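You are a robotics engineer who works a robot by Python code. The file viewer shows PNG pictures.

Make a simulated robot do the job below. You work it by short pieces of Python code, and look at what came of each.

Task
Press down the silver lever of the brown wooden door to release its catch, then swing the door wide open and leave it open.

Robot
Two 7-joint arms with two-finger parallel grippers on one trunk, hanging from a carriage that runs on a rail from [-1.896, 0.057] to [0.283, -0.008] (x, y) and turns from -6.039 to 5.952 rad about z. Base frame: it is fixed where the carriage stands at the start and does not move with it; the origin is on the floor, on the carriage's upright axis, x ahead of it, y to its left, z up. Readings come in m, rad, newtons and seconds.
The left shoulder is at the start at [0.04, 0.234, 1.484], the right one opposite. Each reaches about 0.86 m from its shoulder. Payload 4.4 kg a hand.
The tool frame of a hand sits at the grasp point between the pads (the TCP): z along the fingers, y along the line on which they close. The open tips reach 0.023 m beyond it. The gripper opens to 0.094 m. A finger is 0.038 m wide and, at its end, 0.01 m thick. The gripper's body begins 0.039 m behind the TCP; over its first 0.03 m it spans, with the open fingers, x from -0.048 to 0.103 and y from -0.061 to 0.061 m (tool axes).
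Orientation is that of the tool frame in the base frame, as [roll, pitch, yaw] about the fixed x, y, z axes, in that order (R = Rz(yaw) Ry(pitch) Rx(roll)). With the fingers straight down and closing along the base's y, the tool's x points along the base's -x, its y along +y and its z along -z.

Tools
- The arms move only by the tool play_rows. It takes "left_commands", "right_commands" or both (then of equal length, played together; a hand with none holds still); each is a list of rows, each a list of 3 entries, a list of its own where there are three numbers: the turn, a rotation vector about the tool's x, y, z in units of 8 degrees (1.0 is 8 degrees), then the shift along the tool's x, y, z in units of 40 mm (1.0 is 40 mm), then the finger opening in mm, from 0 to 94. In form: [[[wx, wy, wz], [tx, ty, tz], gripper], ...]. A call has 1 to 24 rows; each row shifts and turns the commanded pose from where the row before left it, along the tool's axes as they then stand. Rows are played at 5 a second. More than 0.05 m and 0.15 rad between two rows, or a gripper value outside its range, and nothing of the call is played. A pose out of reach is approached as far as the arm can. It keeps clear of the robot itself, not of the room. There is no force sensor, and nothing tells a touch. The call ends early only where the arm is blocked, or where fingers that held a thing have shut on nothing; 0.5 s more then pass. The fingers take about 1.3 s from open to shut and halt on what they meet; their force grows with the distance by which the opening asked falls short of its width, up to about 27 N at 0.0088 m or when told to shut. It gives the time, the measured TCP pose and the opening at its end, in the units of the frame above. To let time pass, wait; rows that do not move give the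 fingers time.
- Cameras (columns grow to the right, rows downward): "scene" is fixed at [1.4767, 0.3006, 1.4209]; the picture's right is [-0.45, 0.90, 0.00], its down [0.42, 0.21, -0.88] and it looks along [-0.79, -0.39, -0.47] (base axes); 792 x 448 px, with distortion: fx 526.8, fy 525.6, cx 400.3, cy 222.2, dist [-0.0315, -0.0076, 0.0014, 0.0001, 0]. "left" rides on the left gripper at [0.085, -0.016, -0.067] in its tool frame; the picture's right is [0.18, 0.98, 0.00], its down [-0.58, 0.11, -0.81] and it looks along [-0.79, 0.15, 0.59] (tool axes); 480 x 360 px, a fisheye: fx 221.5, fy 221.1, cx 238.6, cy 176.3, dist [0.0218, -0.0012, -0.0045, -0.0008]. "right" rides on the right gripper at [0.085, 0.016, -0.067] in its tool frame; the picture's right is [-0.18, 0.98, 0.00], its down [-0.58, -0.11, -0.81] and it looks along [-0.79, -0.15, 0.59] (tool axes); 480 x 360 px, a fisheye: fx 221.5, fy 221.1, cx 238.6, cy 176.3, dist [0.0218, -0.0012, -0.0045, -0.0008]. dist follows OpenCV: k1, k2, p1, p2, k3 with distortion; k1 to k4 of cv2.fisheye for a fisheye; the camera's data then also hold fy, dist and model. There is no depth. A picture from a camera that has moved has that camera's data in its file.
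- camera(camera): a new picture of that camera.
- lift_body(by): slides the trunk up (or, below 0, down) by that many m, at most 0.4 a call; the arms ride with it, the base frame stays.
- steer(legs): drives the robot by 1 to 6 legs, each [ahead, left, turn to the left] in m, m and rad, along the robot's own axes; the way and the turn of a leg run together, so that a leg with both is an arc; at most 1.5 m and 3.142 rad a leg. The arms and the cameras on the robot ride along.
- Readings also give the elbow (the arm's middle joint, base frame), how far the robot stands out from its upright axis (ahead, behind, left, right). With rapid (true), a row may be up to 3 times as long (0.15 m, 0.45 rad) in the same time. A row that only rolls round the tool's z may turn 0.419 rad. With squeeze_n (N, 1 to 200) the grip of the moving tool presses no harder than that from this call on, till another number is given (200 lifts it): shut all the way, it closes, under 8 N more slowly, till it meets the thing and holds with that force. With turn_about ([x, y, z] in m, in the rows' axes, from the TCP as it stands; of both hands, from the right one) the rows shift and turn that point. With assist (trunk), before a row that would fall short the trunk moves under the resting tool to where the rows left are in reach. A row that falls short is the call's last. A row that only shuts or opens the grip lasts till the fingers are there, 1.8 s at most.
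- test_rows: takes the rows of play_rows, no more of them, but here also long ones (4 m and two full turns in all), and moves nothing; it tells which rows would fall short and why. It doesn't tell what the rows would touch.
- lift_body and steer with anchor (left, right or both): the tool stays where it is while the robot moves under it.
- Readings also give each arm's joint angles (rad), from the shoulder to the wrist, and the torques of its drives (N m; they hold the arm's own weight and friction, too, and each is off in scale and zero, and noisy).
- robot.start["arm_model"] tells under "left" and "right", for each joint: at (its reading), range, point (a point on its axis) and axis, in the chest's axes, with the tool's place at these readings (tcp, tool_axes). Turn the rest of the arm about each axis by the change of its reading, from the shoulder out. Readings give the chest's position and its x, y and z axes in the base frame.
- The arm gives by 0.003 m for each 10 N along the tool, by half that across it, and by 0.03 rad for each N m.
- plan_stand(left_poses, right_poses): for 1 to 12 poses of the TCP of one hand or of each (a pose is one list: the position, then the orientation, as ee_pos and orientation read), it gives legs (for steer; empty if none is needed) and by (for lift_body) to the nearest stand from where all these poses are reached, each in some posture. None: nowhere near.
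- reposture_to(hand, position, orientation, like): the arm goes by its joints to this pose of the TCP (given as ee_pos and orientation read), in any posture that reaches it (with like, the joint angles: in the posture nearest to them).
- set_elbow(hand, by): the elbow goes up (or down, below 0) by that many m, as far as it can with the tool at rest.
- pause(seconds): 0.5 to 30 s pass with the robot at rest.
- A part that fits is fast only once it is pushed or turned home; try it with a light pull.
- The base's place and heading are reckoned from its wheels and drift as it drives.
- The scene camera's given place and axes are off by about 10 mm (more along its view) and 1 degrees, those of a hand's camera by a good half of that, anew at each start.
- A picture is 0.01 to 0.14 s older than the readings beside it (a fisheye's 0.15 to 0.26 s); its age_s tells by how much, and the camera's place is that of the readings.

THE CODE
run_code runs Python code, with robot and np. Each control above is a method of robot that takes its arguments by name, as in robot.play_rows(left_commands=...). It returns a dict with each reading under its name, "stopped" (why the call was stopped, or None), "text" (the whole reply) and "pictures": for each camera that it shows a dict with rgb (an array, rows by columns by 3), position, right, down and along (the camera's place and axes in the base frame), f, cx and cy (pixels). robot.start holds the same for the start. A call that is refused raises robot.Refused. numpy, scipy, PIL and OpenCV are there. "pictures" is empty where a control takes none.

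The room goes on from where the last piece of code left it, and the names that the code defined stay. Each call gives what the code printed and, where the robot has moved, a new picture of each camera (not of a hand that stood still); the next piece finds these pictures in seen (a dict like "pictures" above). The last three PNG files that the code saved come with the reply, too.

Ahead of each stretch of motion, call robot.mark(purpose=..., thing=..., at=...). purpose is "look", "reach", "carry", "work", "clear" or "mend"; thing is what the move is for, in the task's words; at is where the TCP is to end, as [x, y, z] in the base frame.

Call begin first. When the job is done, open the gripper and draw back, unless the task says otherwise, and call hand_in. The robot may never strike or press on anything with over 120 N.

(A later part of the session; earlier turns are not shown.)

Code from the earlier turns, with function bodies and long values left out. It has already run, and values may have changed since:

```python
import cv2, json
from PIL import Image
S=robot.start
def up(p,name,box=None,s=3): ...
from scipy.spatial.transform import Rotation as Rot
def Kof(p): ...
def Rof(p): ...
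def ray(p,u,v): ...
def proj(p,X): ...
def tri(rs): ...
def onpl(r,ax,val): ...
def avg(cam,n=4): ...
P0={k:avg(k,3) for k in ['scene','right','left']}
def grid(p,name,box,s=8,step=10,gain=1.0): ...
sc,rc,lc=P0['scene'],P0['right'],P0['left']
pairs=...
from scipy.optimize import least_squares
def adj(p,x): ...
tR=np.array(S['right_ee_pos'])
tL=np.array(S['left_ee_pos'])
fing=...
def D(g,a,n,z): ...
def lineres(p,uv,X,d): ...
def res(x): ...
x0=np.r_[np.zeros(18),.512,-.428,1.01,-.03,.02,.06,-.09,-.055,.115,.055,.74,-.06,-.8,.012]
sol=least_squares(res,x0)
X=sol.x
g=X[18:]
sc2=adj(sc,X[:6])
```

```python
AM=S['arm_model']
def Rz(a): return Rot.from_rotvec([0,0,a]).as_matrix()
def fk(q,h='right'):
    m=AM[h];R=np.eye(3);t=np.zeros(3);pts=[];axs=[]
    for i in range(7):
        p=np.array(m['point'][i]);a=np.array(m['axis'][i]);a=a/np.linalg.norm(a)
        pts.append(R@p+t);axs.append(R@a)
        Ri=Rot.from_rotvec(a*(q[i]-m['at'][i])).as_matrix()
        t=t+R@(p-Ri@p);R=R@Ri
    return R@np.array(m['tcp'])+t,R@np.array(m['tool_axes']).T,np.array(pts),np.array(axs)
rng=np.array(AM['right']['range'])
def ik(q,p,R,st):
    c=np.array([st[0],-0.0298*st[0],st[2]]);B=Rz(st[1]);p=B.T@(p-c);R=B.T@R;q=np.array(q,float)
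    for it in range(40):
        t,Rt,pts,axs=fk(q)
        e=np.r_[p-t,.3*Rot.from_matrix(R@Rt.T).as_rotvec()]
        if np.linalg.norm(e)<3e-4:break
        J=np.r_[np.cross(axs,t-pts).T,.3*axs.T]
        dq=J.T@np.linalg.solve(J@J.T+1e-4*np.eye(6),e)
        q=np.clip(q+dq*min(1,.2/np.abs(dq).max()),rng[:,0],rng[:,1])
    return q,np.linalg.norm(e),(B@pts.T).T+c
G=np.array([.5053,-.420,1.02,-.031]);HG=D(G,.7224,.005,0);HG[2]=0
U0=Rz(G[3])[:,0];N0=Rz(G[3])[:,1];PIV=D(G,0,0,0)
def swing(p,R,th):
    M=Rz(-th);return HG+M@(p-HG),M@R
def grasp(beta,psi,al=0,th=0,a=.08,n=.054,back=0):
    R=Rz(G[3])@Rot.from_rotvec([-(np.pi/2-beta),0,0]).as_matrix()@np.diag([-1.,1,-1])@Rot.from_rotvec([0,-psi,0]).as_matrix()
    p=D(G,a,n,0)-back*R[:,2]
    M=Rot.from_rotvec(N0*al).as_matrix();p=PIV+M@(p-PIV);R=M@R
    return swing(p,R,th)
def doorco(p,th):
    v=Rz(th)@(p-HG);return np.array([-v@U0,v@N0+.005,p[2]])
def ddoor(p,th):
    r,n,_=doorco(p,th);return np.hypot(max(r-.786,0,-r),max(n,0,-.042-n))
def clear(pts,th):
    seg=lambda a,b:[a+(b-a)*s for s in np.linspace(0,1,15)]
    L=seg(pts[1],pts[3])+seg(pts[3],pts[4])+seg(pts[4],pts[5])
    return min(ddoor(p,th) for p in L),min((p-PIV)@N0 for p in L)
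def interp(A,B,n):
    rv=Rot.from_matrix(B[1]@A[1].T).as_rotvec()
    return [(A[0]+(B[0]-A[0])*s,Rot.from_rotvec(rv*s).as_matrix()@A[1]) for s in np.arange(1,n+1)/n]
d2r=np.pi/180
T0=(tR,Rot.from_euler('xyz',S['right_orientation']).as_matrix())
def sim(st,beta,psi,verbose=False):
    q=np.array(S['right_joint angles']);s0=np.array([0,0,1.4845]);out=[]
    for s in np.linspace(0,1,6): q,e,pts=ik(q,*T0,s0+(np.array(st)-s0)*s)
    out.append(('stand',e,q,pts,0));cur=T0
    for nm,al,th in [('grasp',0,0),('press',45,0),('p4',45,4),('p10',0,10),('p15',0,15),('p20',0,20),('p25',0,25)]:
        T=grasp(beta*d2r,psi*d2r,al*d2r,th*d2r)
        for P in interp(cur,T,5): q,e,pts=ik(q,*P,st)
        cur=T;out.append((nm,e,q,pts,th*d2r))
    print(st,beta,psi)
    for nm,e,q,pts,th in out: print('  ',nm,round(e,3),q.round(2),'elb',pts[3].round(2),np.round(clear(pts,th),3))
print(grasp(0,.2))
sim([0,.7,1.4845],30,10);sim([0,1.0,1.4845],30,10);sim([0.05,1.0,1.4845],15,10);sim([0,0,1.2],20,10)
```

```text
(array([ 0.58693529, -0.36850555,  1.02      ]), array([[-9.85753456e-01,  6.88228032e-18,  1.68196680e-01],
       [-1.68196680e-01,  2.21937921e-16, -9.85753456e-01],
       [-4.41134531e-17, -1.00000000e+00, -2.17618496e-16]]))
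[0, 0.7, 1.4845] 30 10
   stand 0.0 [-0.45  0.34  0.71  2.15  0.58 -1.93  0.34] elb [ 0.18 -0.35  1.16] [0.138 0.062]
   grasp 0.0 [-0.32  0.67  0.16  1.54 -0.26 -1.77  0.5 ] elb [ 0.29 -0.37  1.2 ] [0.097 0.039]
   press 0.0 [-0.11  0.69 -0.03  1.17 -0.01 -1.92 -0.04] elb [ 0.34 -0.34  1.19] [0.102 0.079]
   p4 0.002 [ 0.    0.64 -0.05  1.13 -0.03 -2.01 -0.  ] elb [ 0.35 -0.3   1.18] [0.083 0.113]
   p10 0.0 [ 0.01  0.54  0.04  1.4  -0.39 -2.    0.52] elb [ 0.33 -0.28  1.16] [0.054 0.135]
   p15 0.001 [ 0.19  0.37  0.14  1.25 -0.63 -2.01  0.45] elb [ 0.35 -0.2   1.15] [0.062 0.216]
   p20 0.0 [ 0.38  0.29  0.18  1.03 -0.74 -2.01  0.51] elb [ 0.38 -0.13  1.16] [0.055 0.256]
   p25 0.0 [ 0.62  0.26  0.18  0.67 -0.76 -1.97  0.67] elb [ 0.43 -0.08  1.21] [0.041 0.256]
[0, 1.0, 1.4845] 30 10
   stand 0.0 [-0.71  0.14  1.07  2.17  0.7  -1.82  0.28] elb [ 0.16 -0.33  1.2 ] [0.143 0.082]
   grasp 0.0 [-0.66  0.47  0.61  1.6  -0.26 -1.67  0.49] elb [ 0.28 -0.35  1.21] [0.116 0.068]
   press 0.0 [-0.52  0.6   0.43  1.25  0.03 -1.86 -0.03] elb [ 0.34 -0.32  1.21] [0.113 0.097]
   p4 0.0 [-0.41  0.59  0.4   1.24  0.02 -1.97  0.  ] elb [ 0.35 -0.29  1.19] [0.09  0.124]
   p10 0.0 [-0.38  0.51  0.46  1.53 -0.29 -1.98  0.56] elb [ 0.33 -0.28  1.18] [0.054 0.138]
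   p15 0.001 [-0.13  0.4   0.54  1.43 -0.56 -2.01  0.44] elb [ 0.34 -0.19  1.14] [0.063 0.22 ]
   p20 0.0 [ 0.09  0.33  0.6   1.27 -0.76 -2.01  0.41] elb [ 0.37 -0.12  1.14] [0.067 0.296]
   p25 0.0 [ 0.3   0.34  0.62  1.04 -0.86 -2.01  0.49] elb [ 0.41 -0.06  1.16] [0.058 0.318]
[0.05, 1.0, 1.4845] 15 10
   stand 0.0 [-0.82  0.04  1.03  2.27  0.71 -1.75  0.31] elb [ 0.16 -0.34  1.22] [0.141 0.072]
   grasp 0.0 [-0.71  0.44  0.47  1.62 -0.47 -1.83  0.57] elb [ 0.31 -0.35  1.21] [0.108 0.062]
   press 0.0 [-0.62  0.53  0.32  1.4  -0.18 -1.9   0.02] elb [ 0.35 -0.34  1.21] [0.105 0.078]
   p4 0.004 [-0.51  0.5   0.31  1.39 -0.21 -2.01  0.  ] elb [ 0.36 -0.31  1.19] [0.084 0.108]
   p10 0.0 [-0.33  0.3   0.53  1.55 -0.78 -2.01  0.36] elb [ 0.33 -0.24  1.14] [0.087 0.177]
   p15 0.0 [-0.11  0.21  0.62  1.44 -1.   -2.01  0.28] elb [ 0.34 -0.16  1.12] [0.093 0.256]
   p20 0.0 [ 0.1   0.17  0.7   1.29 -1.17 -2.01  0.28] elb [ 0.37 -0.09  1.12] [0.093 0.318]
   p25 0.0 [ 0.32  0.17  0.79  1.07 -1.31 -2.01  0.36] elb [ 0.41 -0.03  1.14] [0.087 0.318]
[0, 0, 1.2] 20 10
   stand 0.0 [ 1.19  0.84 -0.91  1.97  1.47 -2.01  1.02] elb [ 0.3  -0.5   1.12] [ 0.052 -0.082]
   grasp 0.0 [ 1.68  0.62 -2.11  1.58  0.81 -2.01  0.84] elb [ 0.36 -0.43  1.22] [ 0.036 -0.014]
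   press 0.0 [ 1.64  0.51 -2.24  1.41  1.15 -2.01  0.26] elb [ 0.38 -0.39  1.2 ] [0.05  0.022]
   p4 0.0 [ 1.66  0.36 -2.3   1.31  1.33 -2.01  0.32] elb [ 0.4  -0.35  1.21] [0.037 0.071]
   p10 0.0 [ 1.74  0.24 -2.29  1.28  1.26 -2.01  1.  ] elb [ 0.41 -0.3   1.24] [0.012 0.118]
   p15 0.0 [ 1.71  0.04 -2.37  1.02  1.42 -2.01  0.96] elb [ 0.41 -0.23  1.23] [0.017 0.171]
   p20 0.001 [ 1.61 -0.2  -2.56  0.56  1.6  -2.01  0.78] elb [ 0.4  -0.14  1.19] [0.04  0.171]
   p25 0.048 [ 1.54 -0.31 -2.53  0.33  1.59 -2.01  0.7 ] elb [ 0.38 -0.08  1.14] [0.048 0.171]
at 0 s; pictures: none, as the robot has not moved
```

```python
def ik_el(T,st,elb,q0=None,w=1.0):
    c=np.array([st[0],-0.0298*st[0],st[2]]);B=Rz(st[1]);p=B.T@(T[0]-c);R=B.T@T[1];e=B.T@(np.array(elb)-c)
    def f(q):
        t,Rt,pts,_=fk(q);return np.r_[100*(p-t),30*Rot.from_matrix(R@Rt.T).as_rotvec(),w*(pts[3]-e)]
    q0=np.array(S['right_joint angles']) if q0 is None else q0
    s=least_squares(f,np.clip(q0,rng[:,0]+.06,rng[:,1]-.06),bounds=(rng[:,0]+.05,rng[:,1]-.05));return s.x,np.linalg.norm(s.fun[:6])/100,(B@fk(s.x)[2].T).T+c
def sim2(st,beta,psi,elb=(.25,-.12,1.12)):
    cur=grasp(beta*d2r,psi*d2r,back=.07);q,e,pts=ik_el(cur,st,elb);out=[('pre',e,q,pts,0)]
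    for nm,al,th in [('grasp',0,0),('press',45,0),('p4',45,3),('p10',0,9),('p15',0,15),('p20',0,20),('p25',0,23)]:
        T=grasp(beta*d2r,psi*d2r,al*d2r,th*d2r)
        for P in interp(cur,T,5): q,e,pts=ik(q,*P,st)
        cur=T;out.append((nm,e,q,pts,th*d2r))
    print(st,beta,psi)
    for nm,e,q,pts,th in out: print('  ',nm,round(e,3),q.round(2),'elb',pts[3].round(2),np.round(clear(pts,th),3))
sim2([.1,.35,1.4845],30,15);sim2([.1,.5,1.4845],30,15);sim2([.1,.5,1.4845],40,15);sim2([.12,.5,1.4845],20,15)
print(robot.plan_stand(right_poses=[list(T[0])+list(Rot.from_matrix(T[1]).as_euler('xyz')) for T in [grasp(.52,.26,a,t) for a,t in [(0,0),(.78,0),(.78,.05),(0,.35)]]])['text'])
```

```text
[0.1, 0.35, 1.4845] 30 15
   pre 0.0 [-0.   -0.29  0.5   1.85 -1.23 -1.23 -0.21] elb [ 0.21 -0.11  1.12] [0.248 0.202]
   grasp 0.0 [ 0.01 -0.17  0.59  1.7  -1.13 -1.15 -0.17] elb [ 0.23 -0.16  1.11] [0.19 0.19]
   press 0.0 [ 0.13 -0.11  0.62  1.4  -1.19 -1.5  -0.68] elb [ 0.28 -0.16  1.12] [0.19 0.19]
   p4 0.0 [ 0.18 -0.14  0.6   1.37 -1.24 -1.56 -0.62] elb [ 0.29 -0.14  1.12] [0.19  0.202]
   p10 0.0 [ 0.14 -0.26  0.47  1.56 -1.35 -1.39  0.04] elb [ 0.26 -0.1   1.13] [0.18  0.202]
   p15 0.0 [ 0.28 -0.31  0.45  1.38 -1.46 -1.53  0.19] elb [ 0.3  -0.07  1.14] [0.154 0.202]
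   p20 0.0 [ 0.42 -0.32  0.46  1.16 -1.51 -1.65  0.34] elb [ 0.34 -0.05  1.17] [0.124 0.202]
   p25 0.0 [ 0.52 -0.31  0.48  0.99 -1.51 -1.72  0.45] elb [ 0.37 -0.04  1.19] [0.103 0.202]
[0.1, 0.5, 1.4845] 30 15
   pre 0.0 [-0.05 -0.28  0.65  1.92 -1.16 -1.24 -0.22] elb [ 0.21 -0.11  1.12] [0.248 0.222]
   grasp 0.0 [-0.05 -0.16  0.73  1.77 -1.06 -1.16 -0.17] elb [ 0.23 -0.15  1.11] [0.19 0.19]
   press 0.0 [ 0.05 -0.07  0.74  1.49 -1.11 -1.51 -0.69] elb [ 0.28 -0.16  1.11] [0.19 0.19]
   p4 0.0 [ 0.1  -0.11  0.72  1.46 -1.16 -1.58 -0.64] elb [ 0.29 -0.14  1.11] [0.19  0.222]
   p10 0.0 [ 0.09 -0.23  0.6   1.66 -1.29 -1.39  0.02] elb [ 0.26 -0.1   1.12] [0.181 0.222]
   p15 0.0 [ 0.22 -0.27  0.57  1.5  -1.41 -1.53  0.15] elb [ 0.3  -0.06  1.13] [0.157 0.222]
   p20 0.0 [ 0.36 -0.28  0.57  1.32 -1.48 -1.65  0.28] elb [ 0.34 -0.04  1.15] [0.13  0.222]
   p25 0.0 [ 0.45 -0.27  0.58  1.18 -1.49 -1.71  0.37] elb [ 0.37 -0.03  1.17] [0.112 0.222]
[0.1, 0.5, 1.4845] 40 15
   pre 0.0 [-0.03 -0.27  0.71  2.01 -0.94 -1.29 -0.35] elb [ 0.22 -0.11  1.12] [0.226 0.222]
   grasp 0.0 [-0.04 -0.16  0.79  1.84 -0.85 -1.19 -0.29] elb [ 0.24 -0.15  1.11] [0.174 0.174]
   press 0.0 [ 0.08 -0.04  0.77  1.49 -0.98 -1.62 -0.7 ] elb [ 0.3  -0.17  1.11] [0.174 0.174]
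   p4 0.0 [ 0.12 -0.08  0.75  1.47 -1.03 -1.68 -0.64] elb [ 0.3  -0.15  1.12] [0.174 0.206]
   p10 0.0 [ 0.09 -0.25  0.64  1.74 -1.11 -1.39 -0.06] elb [ 0.26 -0.1   1.12] [0.172 0.222]
   p15 0.0 [ 0.22 -0.29  0.61  1.6  -1.25 -1.5   0.1 ] elb [ 0.29 -0.06  1.13] [0.15  0.222]
   p20 0.0 [ 0.34 -0.3   0.59  1.43 -1.33 -1.59  0.24] elb [ 0.33 -0.04  1.15] [0.125 0.222]
   p25 0.0 [ 0.42 -0.3   0.6   1.31 -1.36 -1.65  0.34] elb [ 0.35 -0.02  1.16] [0.108 0.222]
[0.12, 0.5, 1.4845] 20 15
   pre 0.0 [-0.11 -0.3   0.6   1.86 -1.38 -1.21 -0.06] elb [ 0.21 -0.11  1.12] [0.265 0.223]
   grasp 0.0 [-0.11 -0.18  0.69  1.74 -1.28 -1.14 -0.04] elb [ 0.23 -0.16  1.11] [0.201 0.201]
   press 0.0 [-0.02 -0.14  0.72  1.53 -1.24 -1.39 -0.67] elb [ 0.27 -0.16  1.11] [0.201 0.201]
   p4 0.0 [ 0.03 -0.17  0.7   1.5  -1.3  -1.47 -0.62] elb [ 0.28 -0.14  1.11] [0.201 0.223]
   p10 0.0 [ 0.05 -0.25  0.58  1.62 -1.48 -1.4   0.09] elb [ 0.27 -0.1   1.12] [0.188 0.223]
   p15 0.0 [ 0.19 -0.29  0.56  1.46 -1.58 -1.56  0.19] elb [ 0.31 -0.06  1.13] [0.162 0.223]
   p20 0.0 [ 0.33 -0.29  0.56  1.27 -1.63 -1.69  0.3 ] elb [ 0.35 -0.04  1.15] [0.135 0.223]
   p25 0.0 [ 0.43 -0.28  0.58  1.12 -1.64 -1.77  0.38] elb [ 0.38 -0.03  1.16] [0.115 0.223]
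legs: [[0.1499, -0.0045, 0.0]]
by: -0.2
at 0 s; pictures: scene
```

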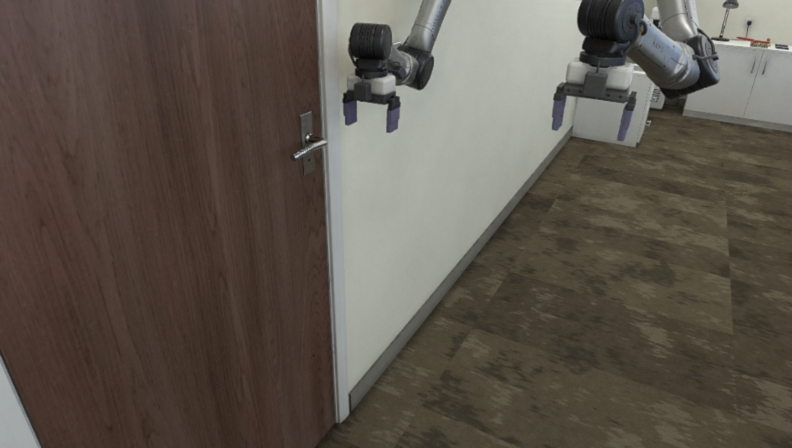

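```python
BE,PS=22*d2r,12*d2r
PRE=grasp(BE,PS,back=.10)
robot.mark(purpose="reach",thing="silver lever of the door",at=[float(v) for v in PRE[0]])
v=Rz(-.225)@np.array([.113,-.003,0])*1.008
r=robot.steer(legs=[[float(v[0]),float(v[1]),0.45]]);print(r['text'])
def stand(r): return [r['chest position'][0],float(np.arctan2(r['chest axes'][0][1],r['chest axes'][0][0])),r['chest position'][2]]
def pose(r): return np.array(r['right_ee_pos']),Rot.from_euler('xyz',r['right_orientation']).as_matrix()
st=stand(r);print(st)
q0=np.array(r['right_joint angles']);q=q0.copy()
for P in interp(pose(r),PRE,12): q,e,pts=ik(q,*P,st)
print('dls',q.round(2),pts[3].round(3))
q1,e,pts=ik_el(PRE,st,(.24,-.15,1.12));print(q1.round(2),e,pts[3].round(3))
for s in np.linspace(0,1,7): print((Rz(st[1])@fk(q0+(q1-q0)*s)[0]+r['chest position']).round(3))
```

```text
time_s: 2.1
left_ee_pos: [0.5449, 0.4371, 1.1807]
left_orientation: [3.141, 0.002, -2.694]
left_finger_gap: 0.0941
left_joint angles: [0.73, 0.33, -0.511, 1.491, 0.627, -1.988, 0.496]
left_joint torques: [18.55, 1.62, 4.73, 5.88, 0.08, 0.1, -0.28]
left_elbow: [0.2362, 0.4354, 1.2346]
right_ee_pos: [0.6573, -0.0302, 1.0876]
right_orientation: [-3.141, 0.0, -2.693]
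right_finger_gap: 0.0939
right_joint angles: [0.288, 0.204, -0.131, 1.752, 0.257, -2.005, 0.18]
right_joint torques: [12.35, 1.86, 1.59, 7.54, 0.01, 0.01, -0.01]
right_elbow: [0.402, -0.2044, 1.1429]
trunk travel left (down, up): [-0.621, 0.149]
robot x, y, heading: [0.1116, -0.0021, 0.445]
stands out: [0.633, 0.094, 0.419, 0.369]
chest position: [0.1142, -0.0039, 1.4847]
chest axes: [[0.9013, 0.4331, 0.0], [-0.4331, 0.9013, -0.0001], [0.0, 0.0001, 1.0]]
[0.1142, 0.44794911789111524, 1.4847]
dls [ 1.11  0.89 -2.17  1.85  0.88 -2.01  1.69] [ 0.569 -0.351  1.355]
[-0.12 -0.19  0.36  1.85 -1.31 -1.48 -0.06] 2.9302227732243005e-06 [ 0.214 -0.151  1.114]
[ 0.658 -0.03   1.089]
[ 0.666 -0.059  1.071]
[ 0.665 -0.097  1.056]
[ 0.655 -0.143  1.046]
[ 0.634 -0.191  1.042]
[ 0.605 -0.237  1.046]
[ 0.569 -0.278  1.057]
at 2 s; pictures: scene, right, left
```

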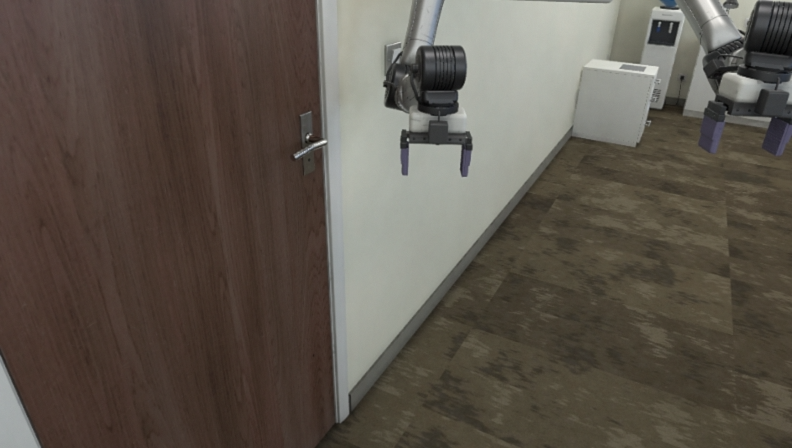

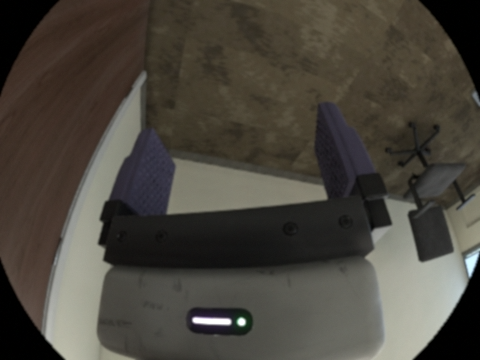

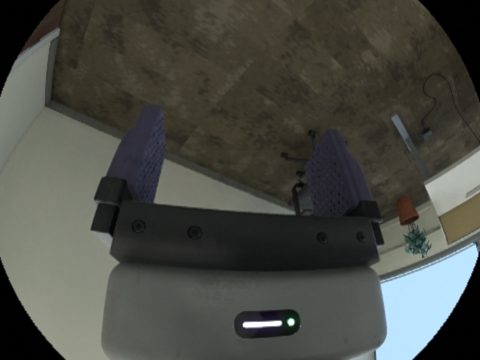

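```python
P1=dict(seen);r1=r
print('switch',onpl(ray(sc2,393,57),1,-.41))
def L(x): return [float(v) for v in x]
robot.mark(purpose="reach",thing="silver lever of the door",at=L(PRE[0]))
r=robot.reposture_to(hand='right',position=L(PRE[0]),orientation=L(Rot.from_matrix(PRE[1]).as_euler('xyz')),like=L(q1));print(r['text'])
P2={k:avg(k,3) for k in ['scene','right']};r2=r
p=adj(P2['right'],X[6:12])
for nm,c in {'key':(0,.004,g[7]),'tl':(.02,.004,g[5]),'tr':(-.02,.004,g[5]),'bl':(.02,.004,g[6]),'br':(-.02,.004,g[6]),'tip':(g[8],g[9],0),'rose':(0,.009,0),'knee':(0,.053,0)}.items(): print(nm,proj(p,D(g,*c)).round(1))
grid(P2['right'],'r.png',(100,0,400,230),s=5,gain=1.5)
```

```text
switch [ 0.0743 -0.41    1.141 ]
time_s: 4.7
left_ee_pos: [0.5452, 0.4376, 1.181]
left_orientation: [3.141, 0.002, -2.694]
left_finger_gap: 0.0941
left_joint angles: [0.73, 0.33, -0.511, 1.491, 0.627, -1.988, 0.496]
left_joint torques: [18.38, 1.66, 4.73, 6.43, 0.07, 0.16, -0.27]
left_elbow: [0.2362, 0.4354, 1.2346]
right_ee_pos: [0.5702, -0.2764, 1.0563]
right_orientation: [-1.948, 0.079, -2.974]
right_finger_gap: 0.0939
right_joint angles: [-0.113, -0.197, 0.37, 1.852, -1.321, -1.463, -0.068]
right_joint torques: [4.97, 0.15, -0.6, 8.64, -0.89, 0.3, -0.09]
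right_elbow: [0.2132, -0.1469, 1.1133]
trunk travel left (down, up): [-0.621, 0.149]
robot x, y, heading: [0.1119, -0.0021, 0.445]
stands out: [0.633, 0.094, 0.42, 0.489]
chest position: [0.1146, -0.0037, 1.4848]
chest axes: [[0.9012, 0.4335, 0.0002], [-0.4335, 0.9012, 0.0001], [-0.0001, -0.0002, 1.0]]
key [255.1 -41.4]
tl [136.5  23. ]
tr [115.8 -15.7]
bl [289.5 -27.7]
br [286.2 -64.9]
tip [244.3 100.4]
rose [195.6 -24.8]
knee [213.9 -16.3]
at 5 s; pictures: scene, right, r.png
```

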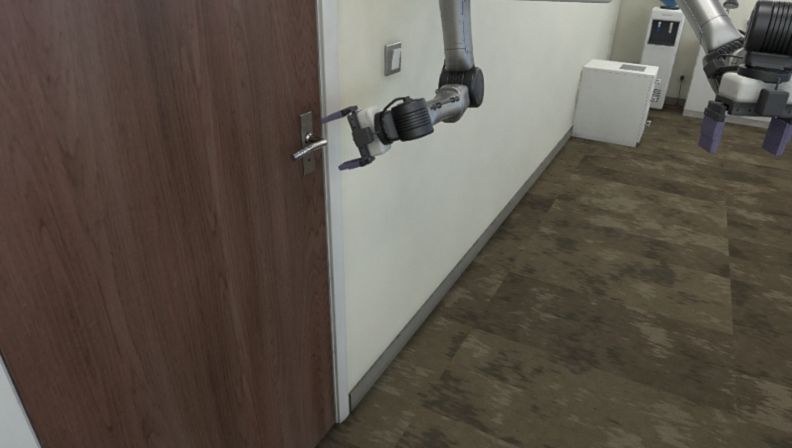

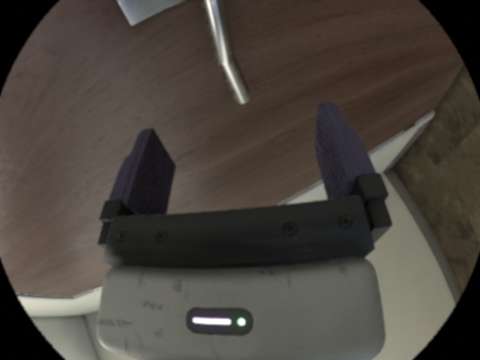

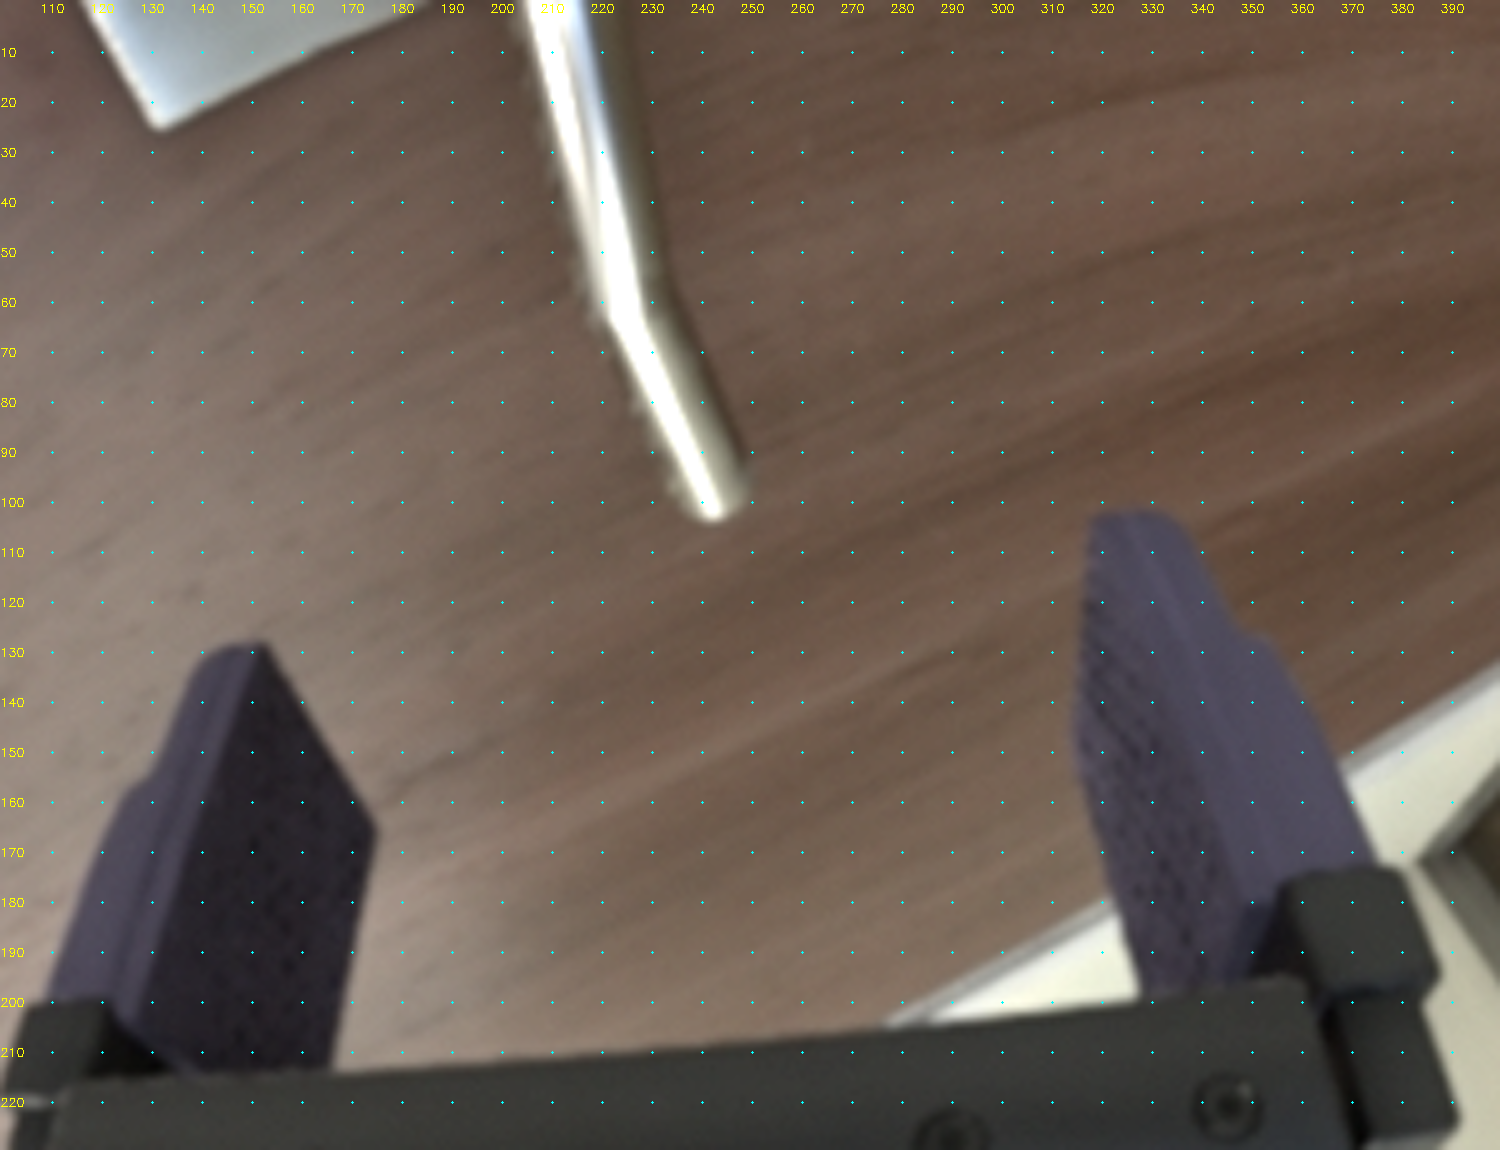

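```python
def res2(x):
    out=list(res(x[:32]));r_=adj(adj(P2['right'],x[6:12]),x[32:38]);g=x[18:32];Z=np.array([0,0,1.])
    out+=list(x[32:35]/.003)+list(x[35:38]/.001)
    out+=list((proj(r_,D(g,g[8],g[9],0))-(242.5,99))/1.5)+list((proj(r_,D(g,g[4],.004,g[5]))-(132,25.8))/1.2)
    for uv in [(410,126),(72,297),(277,204)]: out.append(lineres(r_,uv,D(g,g[10],.005,0),Z)/1.2)
    r1_=adj(P1['right'],x[6:12])
    for uv in [(130,91),(60,242)]: out.append(lineres(r1_,uv,D(g,g[10],.005,0),Z)/1.2)
    return np.array(out)
sol=least_squares(res2,np.r_[X,np.zeros(6)]);X2=sol.x;g2=X2[18:32]
print(X2[:18].reshape(3,6).round(4),g2.round(4),sol.fun[-15:].round(1),'hinge',D(g2,g2[10],.005,0))
sc2=adj(sc,X2[:6]);p=adj(adj(P2['right'],X2[6:12]),X2[32:38])
sp=np.array([(324.5,141),(320,142.7),(315,145),(310,147.8),(305,150.8),(300,153.6),(295,156.5)])
for uv in [(213,2),(220,30),(226,59),(235,80),(242,97)]:
    best=min((tri([ray(p,*uv),ray(sc2,u,np.interp(u,sp[::-1,0],sp[::-1,1]))]) for u in np.arange(295,325,.25)),key=lambda t:t[1][0]);print(uv,best,onpl(ray(p,*uv),1,-.367))
print(tri([ray(p,226,59),ray(sc2,311,147)]))
grid(P2['scene'],'s.png',(280,90,400,190),s=9,gain=1.3)
```

```text
[[ 0.0085  0.0161 -0.0188 -0.0043 -0.0025 -0.0023]
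 [ 0.0002  0.0064  0.0069  0.0004  0.0043 -0.0083]
 [ 0.0018 -0.0049  0.0094 -0.0014 -0.0023 -0.002 ]] [ 0.5044 -0.4199  1.0198 -0.035   0.0203  0.059  -0.0888 -0.055   0.1128
  0.0568  0.7233 -0.0642 -0.7763  0.0173] [-0.1  0.4  1.1  0.5 -0.3 -0.1 -0.4  0.4  0.7 -0.7  0.9 -0.7  0.5 -0.8
 -0.2] hinge [ 1.22741948 -0.44023995  1.0198324 ]
(213, 2) (array([ 0.52  , -0.368 ,  1.0208]), [0.0, 0.0]) [ 0.5197 -0.367   1.021 ]
(220, 30) (array([ 0.5425, -0.367 ,  1.022 ]), [0.0, 0.0]) [ 0.5425 -0.367   1.022 ]
(226, 59) (array([ 0.5648, -0.3608,  1.0253]), [0.0, 0.0]) [ 0.5689 -0.367   1.0238]
(235, 80) (array([ 0.5904, -0.3637,  1.0222]), [0.0, 0.0]) [ 0.5932 -0.367   1.0214]
(242, 97) (array([ 0.6161, -0.3671,  1.0191]), [0.0, 0.0]) [ 0.616  -0.367   1.0191]
(array([ 0.5654, -0.3617,  1.0252]), [0.0001, 0.0001])
at 5 s; pictures: s.png
```

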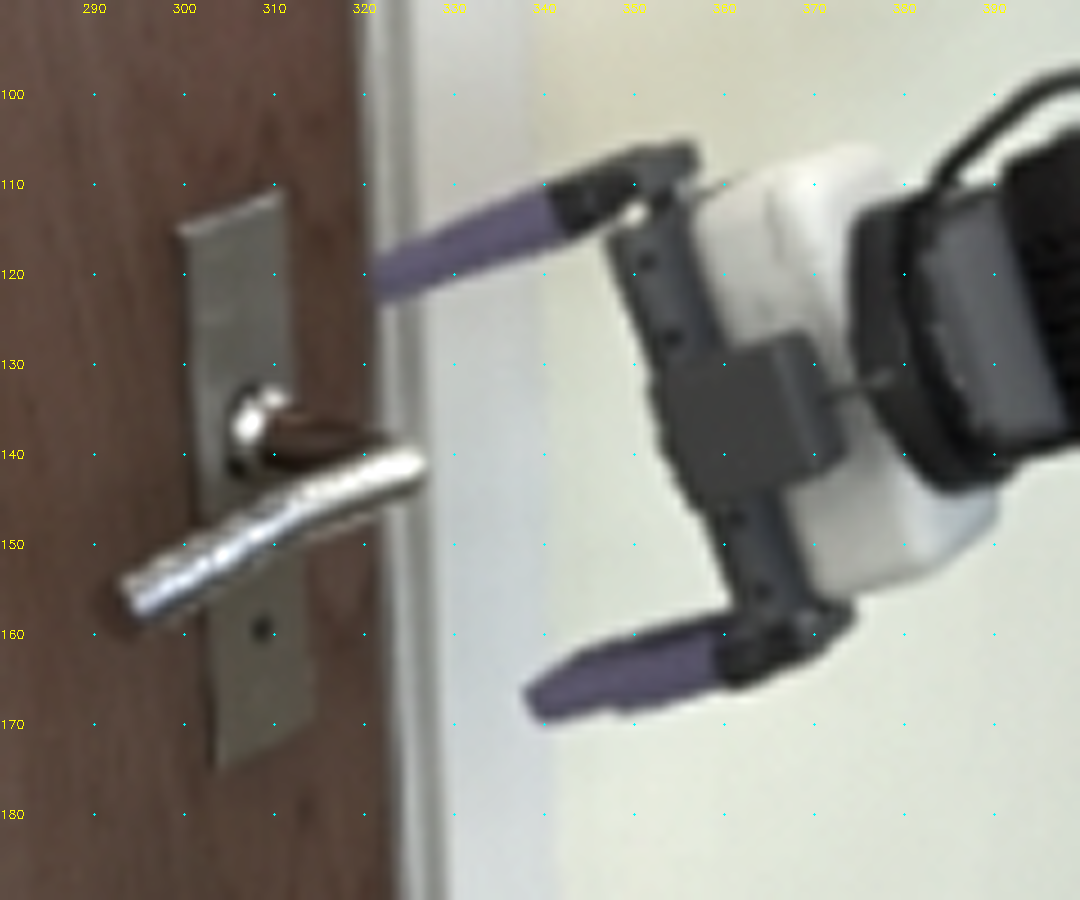

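```python
G=np.array([.5046,-.420,1.0198,-.034]);HG=D(G,.7232,.005,0);HG[2]=0
U0=Rz(G[3])[:,0];N0=Rz(G[3])[:,1];PIV=D(G,0,0,0)
seg=np.array([.052,-.003,-.0053]);seg/=np.linalg.norm(seg)
z=PRE[1][:,2];y=np.cross(z,-seg);y/=np.linalg.norm(y);x=np.cross(y,z)
GR=(np.array([.589,-.3665,1.0218]),np.stack([x,y,z],1))
print(Rot.from_matrix(PRE[1].T@GR[1]).as_rotvec())
def rows_of(cur,Ts,gs):
    rows=[]
    if np.isscalar(gs): gs=[gs]*len(Ts)
    for T,gv in zip(Ts,gs):
        w=Rot.from_matrix(cur[1].T@T[1]).as_rotvec();t=cur[1].T@(T[0]-cur[0])
        assert np.linalg.norm(w)<.15 and np.linalg.norm(t)<.05,(w,t)
        rows.append([L(w/(8*d2r)),L(t/.04),float(gv)]);cur=T
    return rows
def lerp(A,B,s,sr=None):
    rv=Rot.from_matrix(B[1]@A[1].T).as_rotvec();sr=s if sr is None else sr
    return A[0]+(B[0]-A[0])*s,Rot.from_rotvec(rv*sr).as_matrix()@A[1]
def brief(r):
    print('stopped',r['stopped'],'t',r['time_s'])
    for k in ['right_ee_pos','right_orientation','right_finger_gap','right_joint angles','right_joint torques','right_elbow','chest position']: print(k,r[k])
    T=pose(r);print('err mm',((T[0]-CMD[0])*1000).round(1),'rot',Rot.from_matrix(T[1]@CMD[1].T).as_rotvec().round(3))
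def play(Ts,gs,**kw):
    global CMD
    r=robot.play_rows(right_commands=rows_of(CMD,Ts,gs),**kw);CMD=Ts[-1];brief(r);return r
CMD=pose(r)
Ts=[lerp(CMD,GR,s,min(1,s*1.4)) for s in [.1,.26,.46,.66,.83,.95,1]]
robot.mark(purpose="reach",thing="silver lever of the door",at=L(GR[0]))
r=play(Ts,40);r3=r;print(r['text'])
P3={k:avg(k,2) for k in ['scene','right']}
grid(P3['scene'],'s.png',(260,100,380,200),s=8,gain=1.3)
grid(P3['right'],'r.png',(100,0,400,230),s=4,gain=1.5)
```

```text
[ 1.37223897e-17  9.54204969e-18 -8.72319639e-02]
stopped None t 6.6
right_ee_pos [0.5872, -0.366, 1.0213]
right_orientation [-1.944, -0.003, -2.947]
right_finger_gap 0.0401
right_joint angles [-0.12, -0.051, 0.499, 1.71, -1.171, -1.347, -0.103]
right_joint torques [4.51, 3.09, 0.29, 8.58, -0.9, 0.23, 0.02]
right_elbow [0.2349, -0.2015, 1.1046]
chest position [0.1145, -0.0038, 1.4848]
err mm [-1.8  0.5 -0.5] rot [-0.002 -0.001 -0.001]
time_s: 6.6
left_ee_pos: [0.545, 0.4374, 1.1808]
left_orientation: [3.141, 0.002, -2.694]
left_finger_gap: 0.0941
left_joint angles: [0.73, 0.33, -0.511, 1.491, 0.627, -1.988, 0.496]
left_joint torques: [18.99, 1.47, 5.13, 6.5, 0.07, 0.18, -0.17]
left_elbow: [0.2362, 0.4354, 1.2346]
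right_ee_pos: [0.5872, -0.366, 1.0213]
right_orientation: [-1.944, -0.003, -2.947]
right_finger_gap: 0.0401
right_joint angles: [-0.12, -0.051, 0.499, 1.71, -1.171, -1.347, -0.103]
right_joint torques: [4.51, 3.09, 0.29, 8.58, -0.9, 0.23, 0.02]
right_elbow: [0.2349, -0.2015, 1.1046]
right joints allow a turn about the tool's z of: [2.269, -3.491]
trunk travel left (down, up): [-0.621, 0.149]
robot x, y, heading: [0.1119, -0.0021, 0.445]
stands out: [0.633, 0.094, 0.42, 0.569]
chest position: [0.1145, -0.0038, 1.4848]
chest axes: [[0.9012, 0.4335, 0.0], [-0.4335, 0.9012, 0.0], [0.0, 0.0, 1.0]]
at 7 s; pictures: scene, right, s.png, r.png
```

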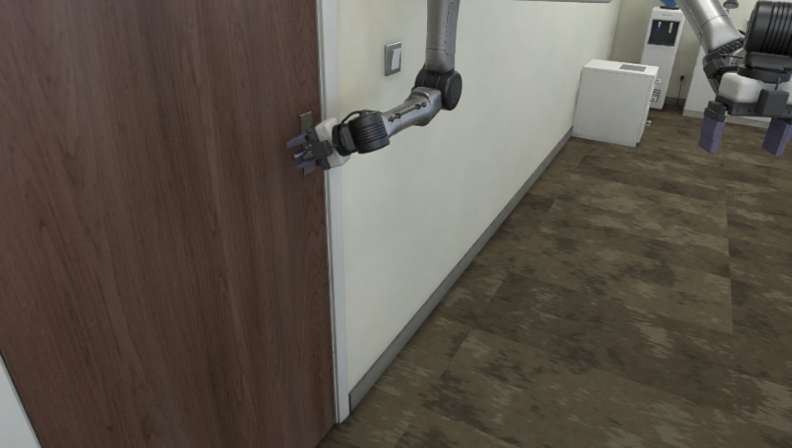

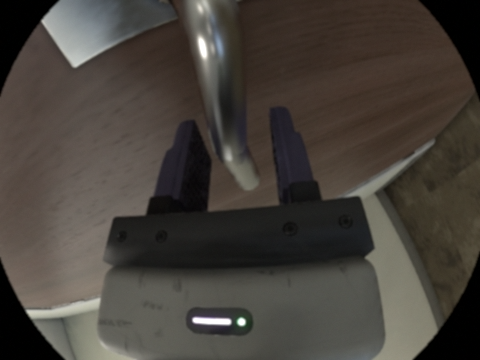

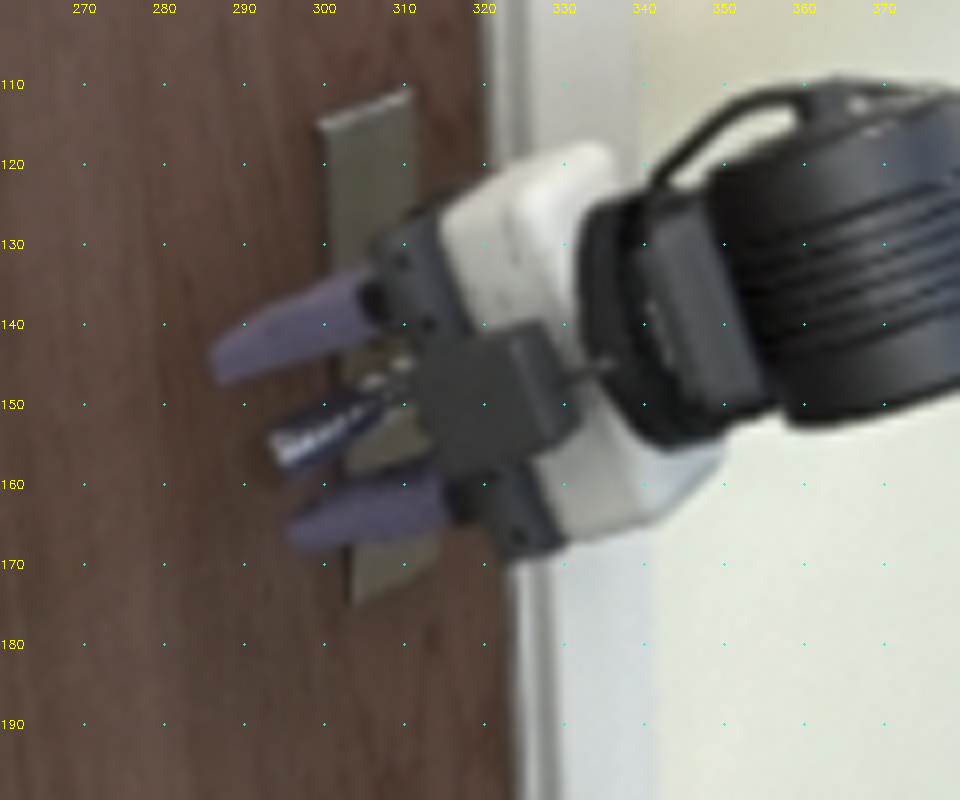

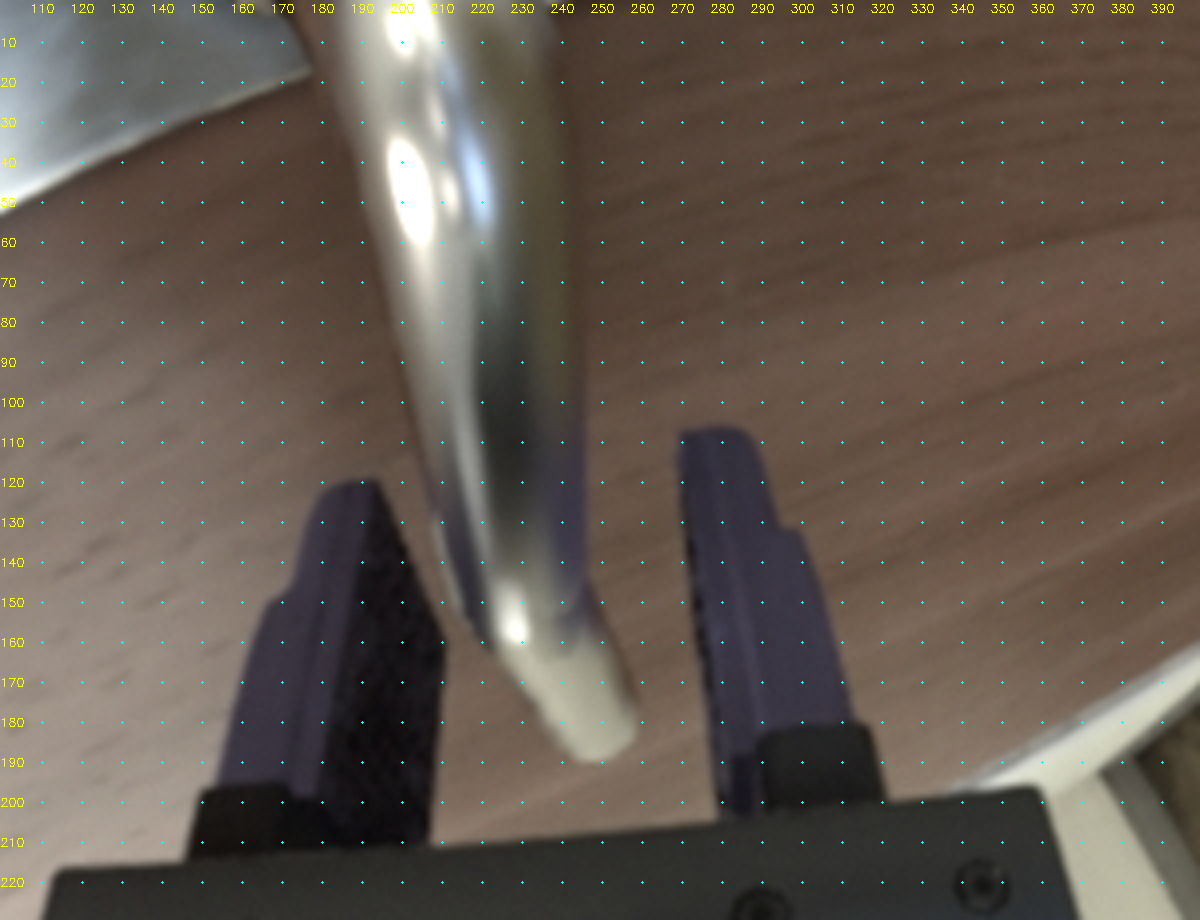

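```python
def hold(al,th=0,back=0):
    M=Rot.from_rotvec(N0*al*d2r).as_matrix()
    return swing(PIV+M@(GR[0]-back*GR[1][:,2]-PIV),M@GR[1],th*d2r)
r=play([GR],0);r4=r
robot.mark(purpose="work",thing="silver lever of the door",at=L(hold(32)[0]))
r=play([hold(a) for a in [3,8,14,20,25,29,32]],0);r5=r
p=robot.camera(camera='scene')['pictures']['scene'];grid(p,'s.png',(260,100,380,200),s=8,gain=1.3)
```

```text
stopped None t 8.0
right_ee_pos [0.5885, -0.3673, 1.022]
right_orientation [-1.949, -0.012, -2.942]
right_finger_gap 0.0158
right_joint angles [-0.12, -0.049, 0.497, 1.71, -1.166, -1.349, -0.113]
right_joint torques [5.39, 4.04, 0.56, 12.31, -1.87, -0.26, 0.29]
right_elbow [0.2349, -0.2015, 1.1046]
chest position [0.1144, -0.0037, 1.4848]
err mm [-0.5 -0.8  0.2] rot [0.001 0.009 0.004]
stopped None t 9.8
right_ee_pos [0.5779, -0.367, 0.9779]
right_orientation [-2.08, -0.537, -2.909]
right_finger_gap 0.0158
right_joint angles [-0.049, -0.021, 0.508, 1.527, -1.136, -1.518, -0.518]
right_joint torques [4.6, 2.83, 0.4, 7.89, -1.44, -1.37, -0.67]
right_elbow [0.265, -0.2013, 1.108]
chest position [0.1149, -0.0043, 1.4838]
err mm [ 0.4 -0.9  0.1] rot [-0.004 -0.01   0.001]
at 10 s; pictures: scene, right, s.png
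```

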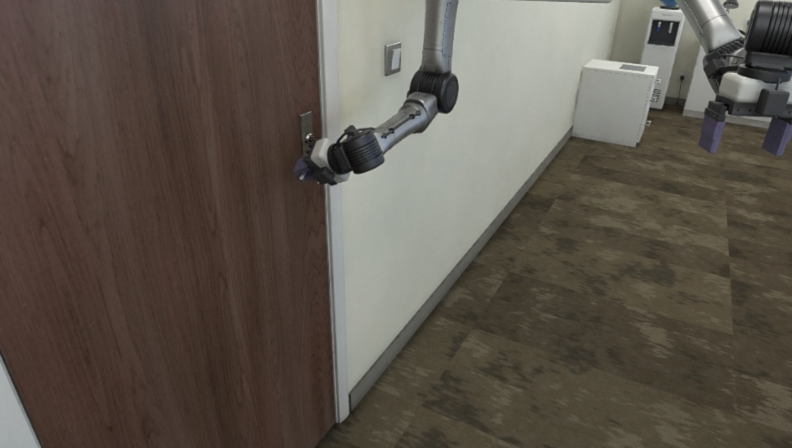

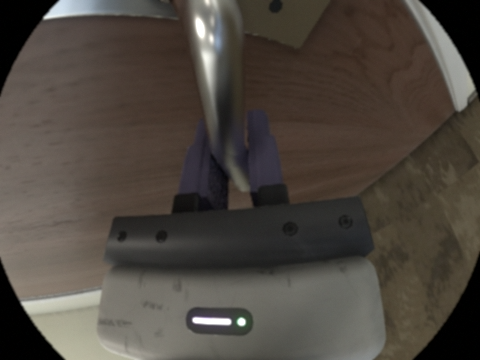

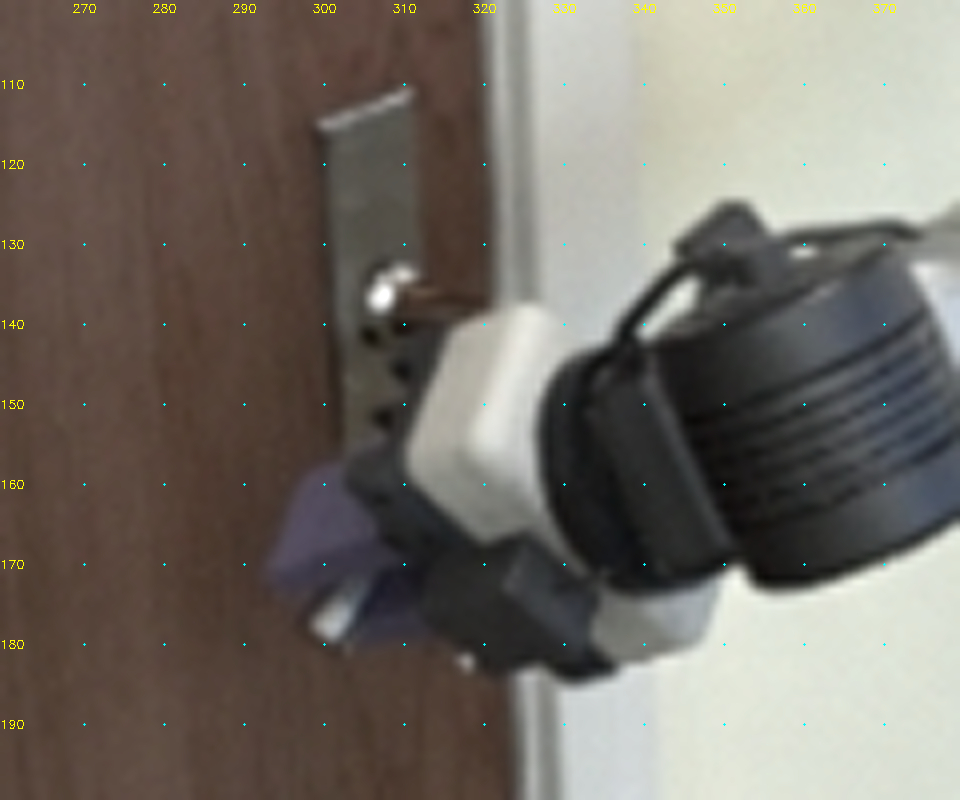

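```python
robot.mark(purpose="work",thing="silver lever of the door",at=L(hold(40)[0]))
r=play([hold(a) for a in [35,38,40]],0);r6=r
def wrench(r,ref):
    q=r['right_joint angles'];t,Rt,pts,axs=fk(q);J=np.r_[np.cross(axs,t-pts).T,axs.T]
    w=np.linalg.lstsq(J.T,np.array(r['right_joint torques'])-ref['right_joint torques'],rcond=None)[0];B=Rz(stand(r)[1])
    F,M=B@w[:3],B@w[3:];return F.round(1),M.round(2),'about spindle',round(float((M+np.cross(pose(r)[0]-PIV,F))@N0),2)
for k in [r4,r5,r6]: print(wrench(k,r3))
```

```text
stopped None t 10.7
right_ee_pos [0.5717, -0.3662, 0.9686]
right_orientation [-2.126, -0.67, -2.884]
right_finger_gap 0.0158
right_joint angles [-0.035, -0.014, 0.51, 1.48, -1.136, -1.564, -0.613]
right_joint torques [5.17, 3.95, 0.94, 8.8, -1.65, -1.92, -0.57]
right_elbow [0.2675, -0.1996, 1.1079]
chest position [0.1149, -0.0043, 1.4838]
err mm [ 0.7 -0.3  0.3] rot [-0.004 -0.011  0.   ]
(array([-6. ,  1.8, 11.1]), array([ 0.55, -0.26,  0.2 ]), 'about spindle', -1.17)
(array([1.8, 2.3, 1.5]), array([-0.58,  1.42, -1.28]), 'about spindle', 1.22)
(array([2. , 1.7, 4.8]), array([-0.42,  1.55, -1.68]), 'about spindle', 1.12)
at 11 s; pictures: scene, right
```

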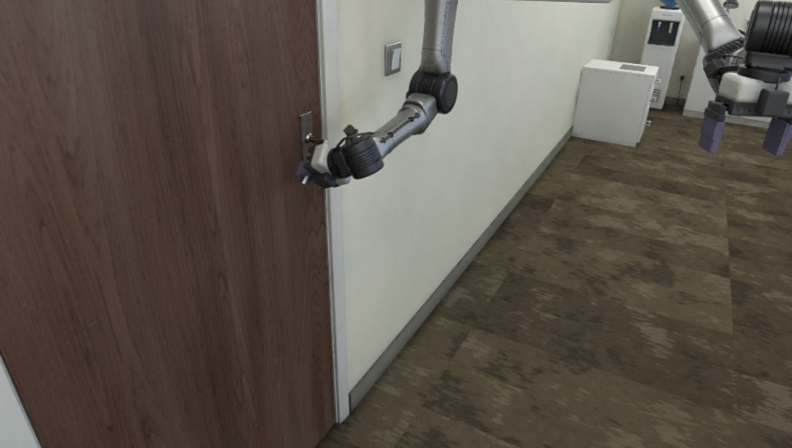

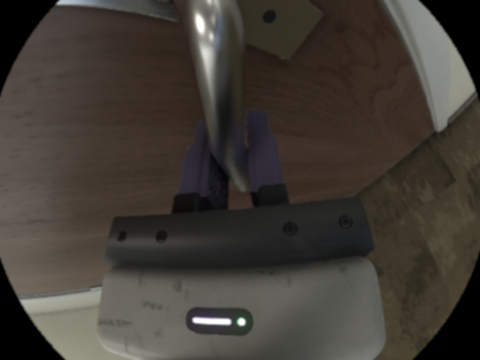

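```python
robot.mark(purpose="work",thing="silver lever of the door",at=L(hold(46)[0]))
r=play([hold(a) for a in [43,46]],0);r7=r;print(wrench(r,r3))
```

```text
stopped None t 11.5
right_ee_pos [0.5686, -0.3666, 0.9667]
right_orientation [-2.146, -0.738, -2.871]
right_finger_gap 0.017
right_joint angles [-0.03, -0.01, 0.504, 1.461, -1.145, -1.588, -0.663]
right_joint torques [1.09, 0.8, 0.74, 3.77, 0.31, -2.27, -1.43]
right_elbow [0.272, -0.2016, 1.1078]
chest position [0.1155, -0.0049, 1.4841]
err mm [ 3.3 -0.9  4.9] rot [-0.011 -0.046  0.001]
(array([ 2.4,  0.4, -8.3]), array([-0.6 ,  2.63, -1.6 ]), 'about spindle', 3.0)
at 12 s; pictures: scene, right
```

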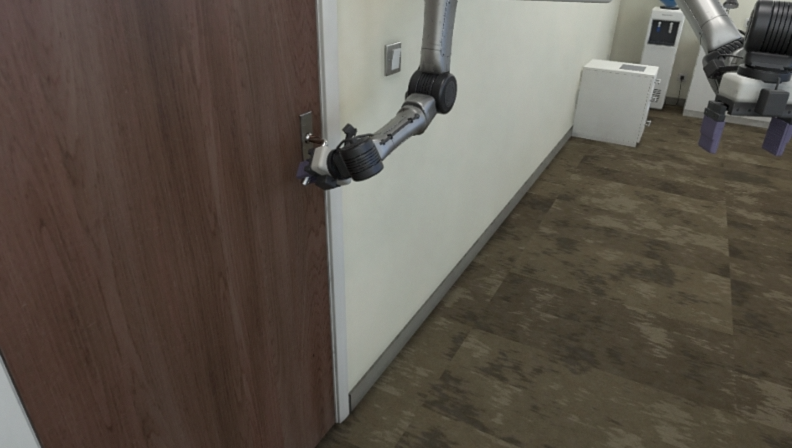

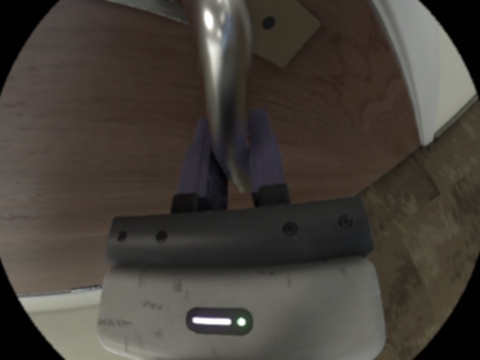

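```python
robot.mark(purpose="work",thing="brown wooden door",at=L(hold(42,1.2)[0]))
r=play([hold(a,t) for a,t in [(43.5,.1),(42,.35),(42,.75),(42,1.2)]],0);r8=r;print(wrench(r,r3))
p=robot.camera(camera='scene')['pictures']['scene'];grid(p,'s.png',(260,100,380,200),s=8,gain=1.3)
```

```text
stopped None t 12.7
right_ee_pos [0.5703, -0.3539, 0.9674]
right_orientation [-2.13, -0.703, -2.912]
right_finger_gap 0.016
right_joint angles [-0.009, -0.028, 0.503, 1.452, -1.162, -1.609, -0.616]
right_joint torques [4.73, 2.66, 0.17, 8.15, -1.15, -1.39, -0.77]
right_elbow [0.2758, -0.1909, 1.1093]
chest position [0.1144, -0.005, 1.485]
err mm [-0.5 -1.8  1.3] rot [-0.011 -0.013 -0.009]
(array([1.1, 2.5, 2.8]), array([-0.22,  1.44, -1.02]), 'about spindle', 1.2)
at 13 s; pictures: scene, right, s.png
```

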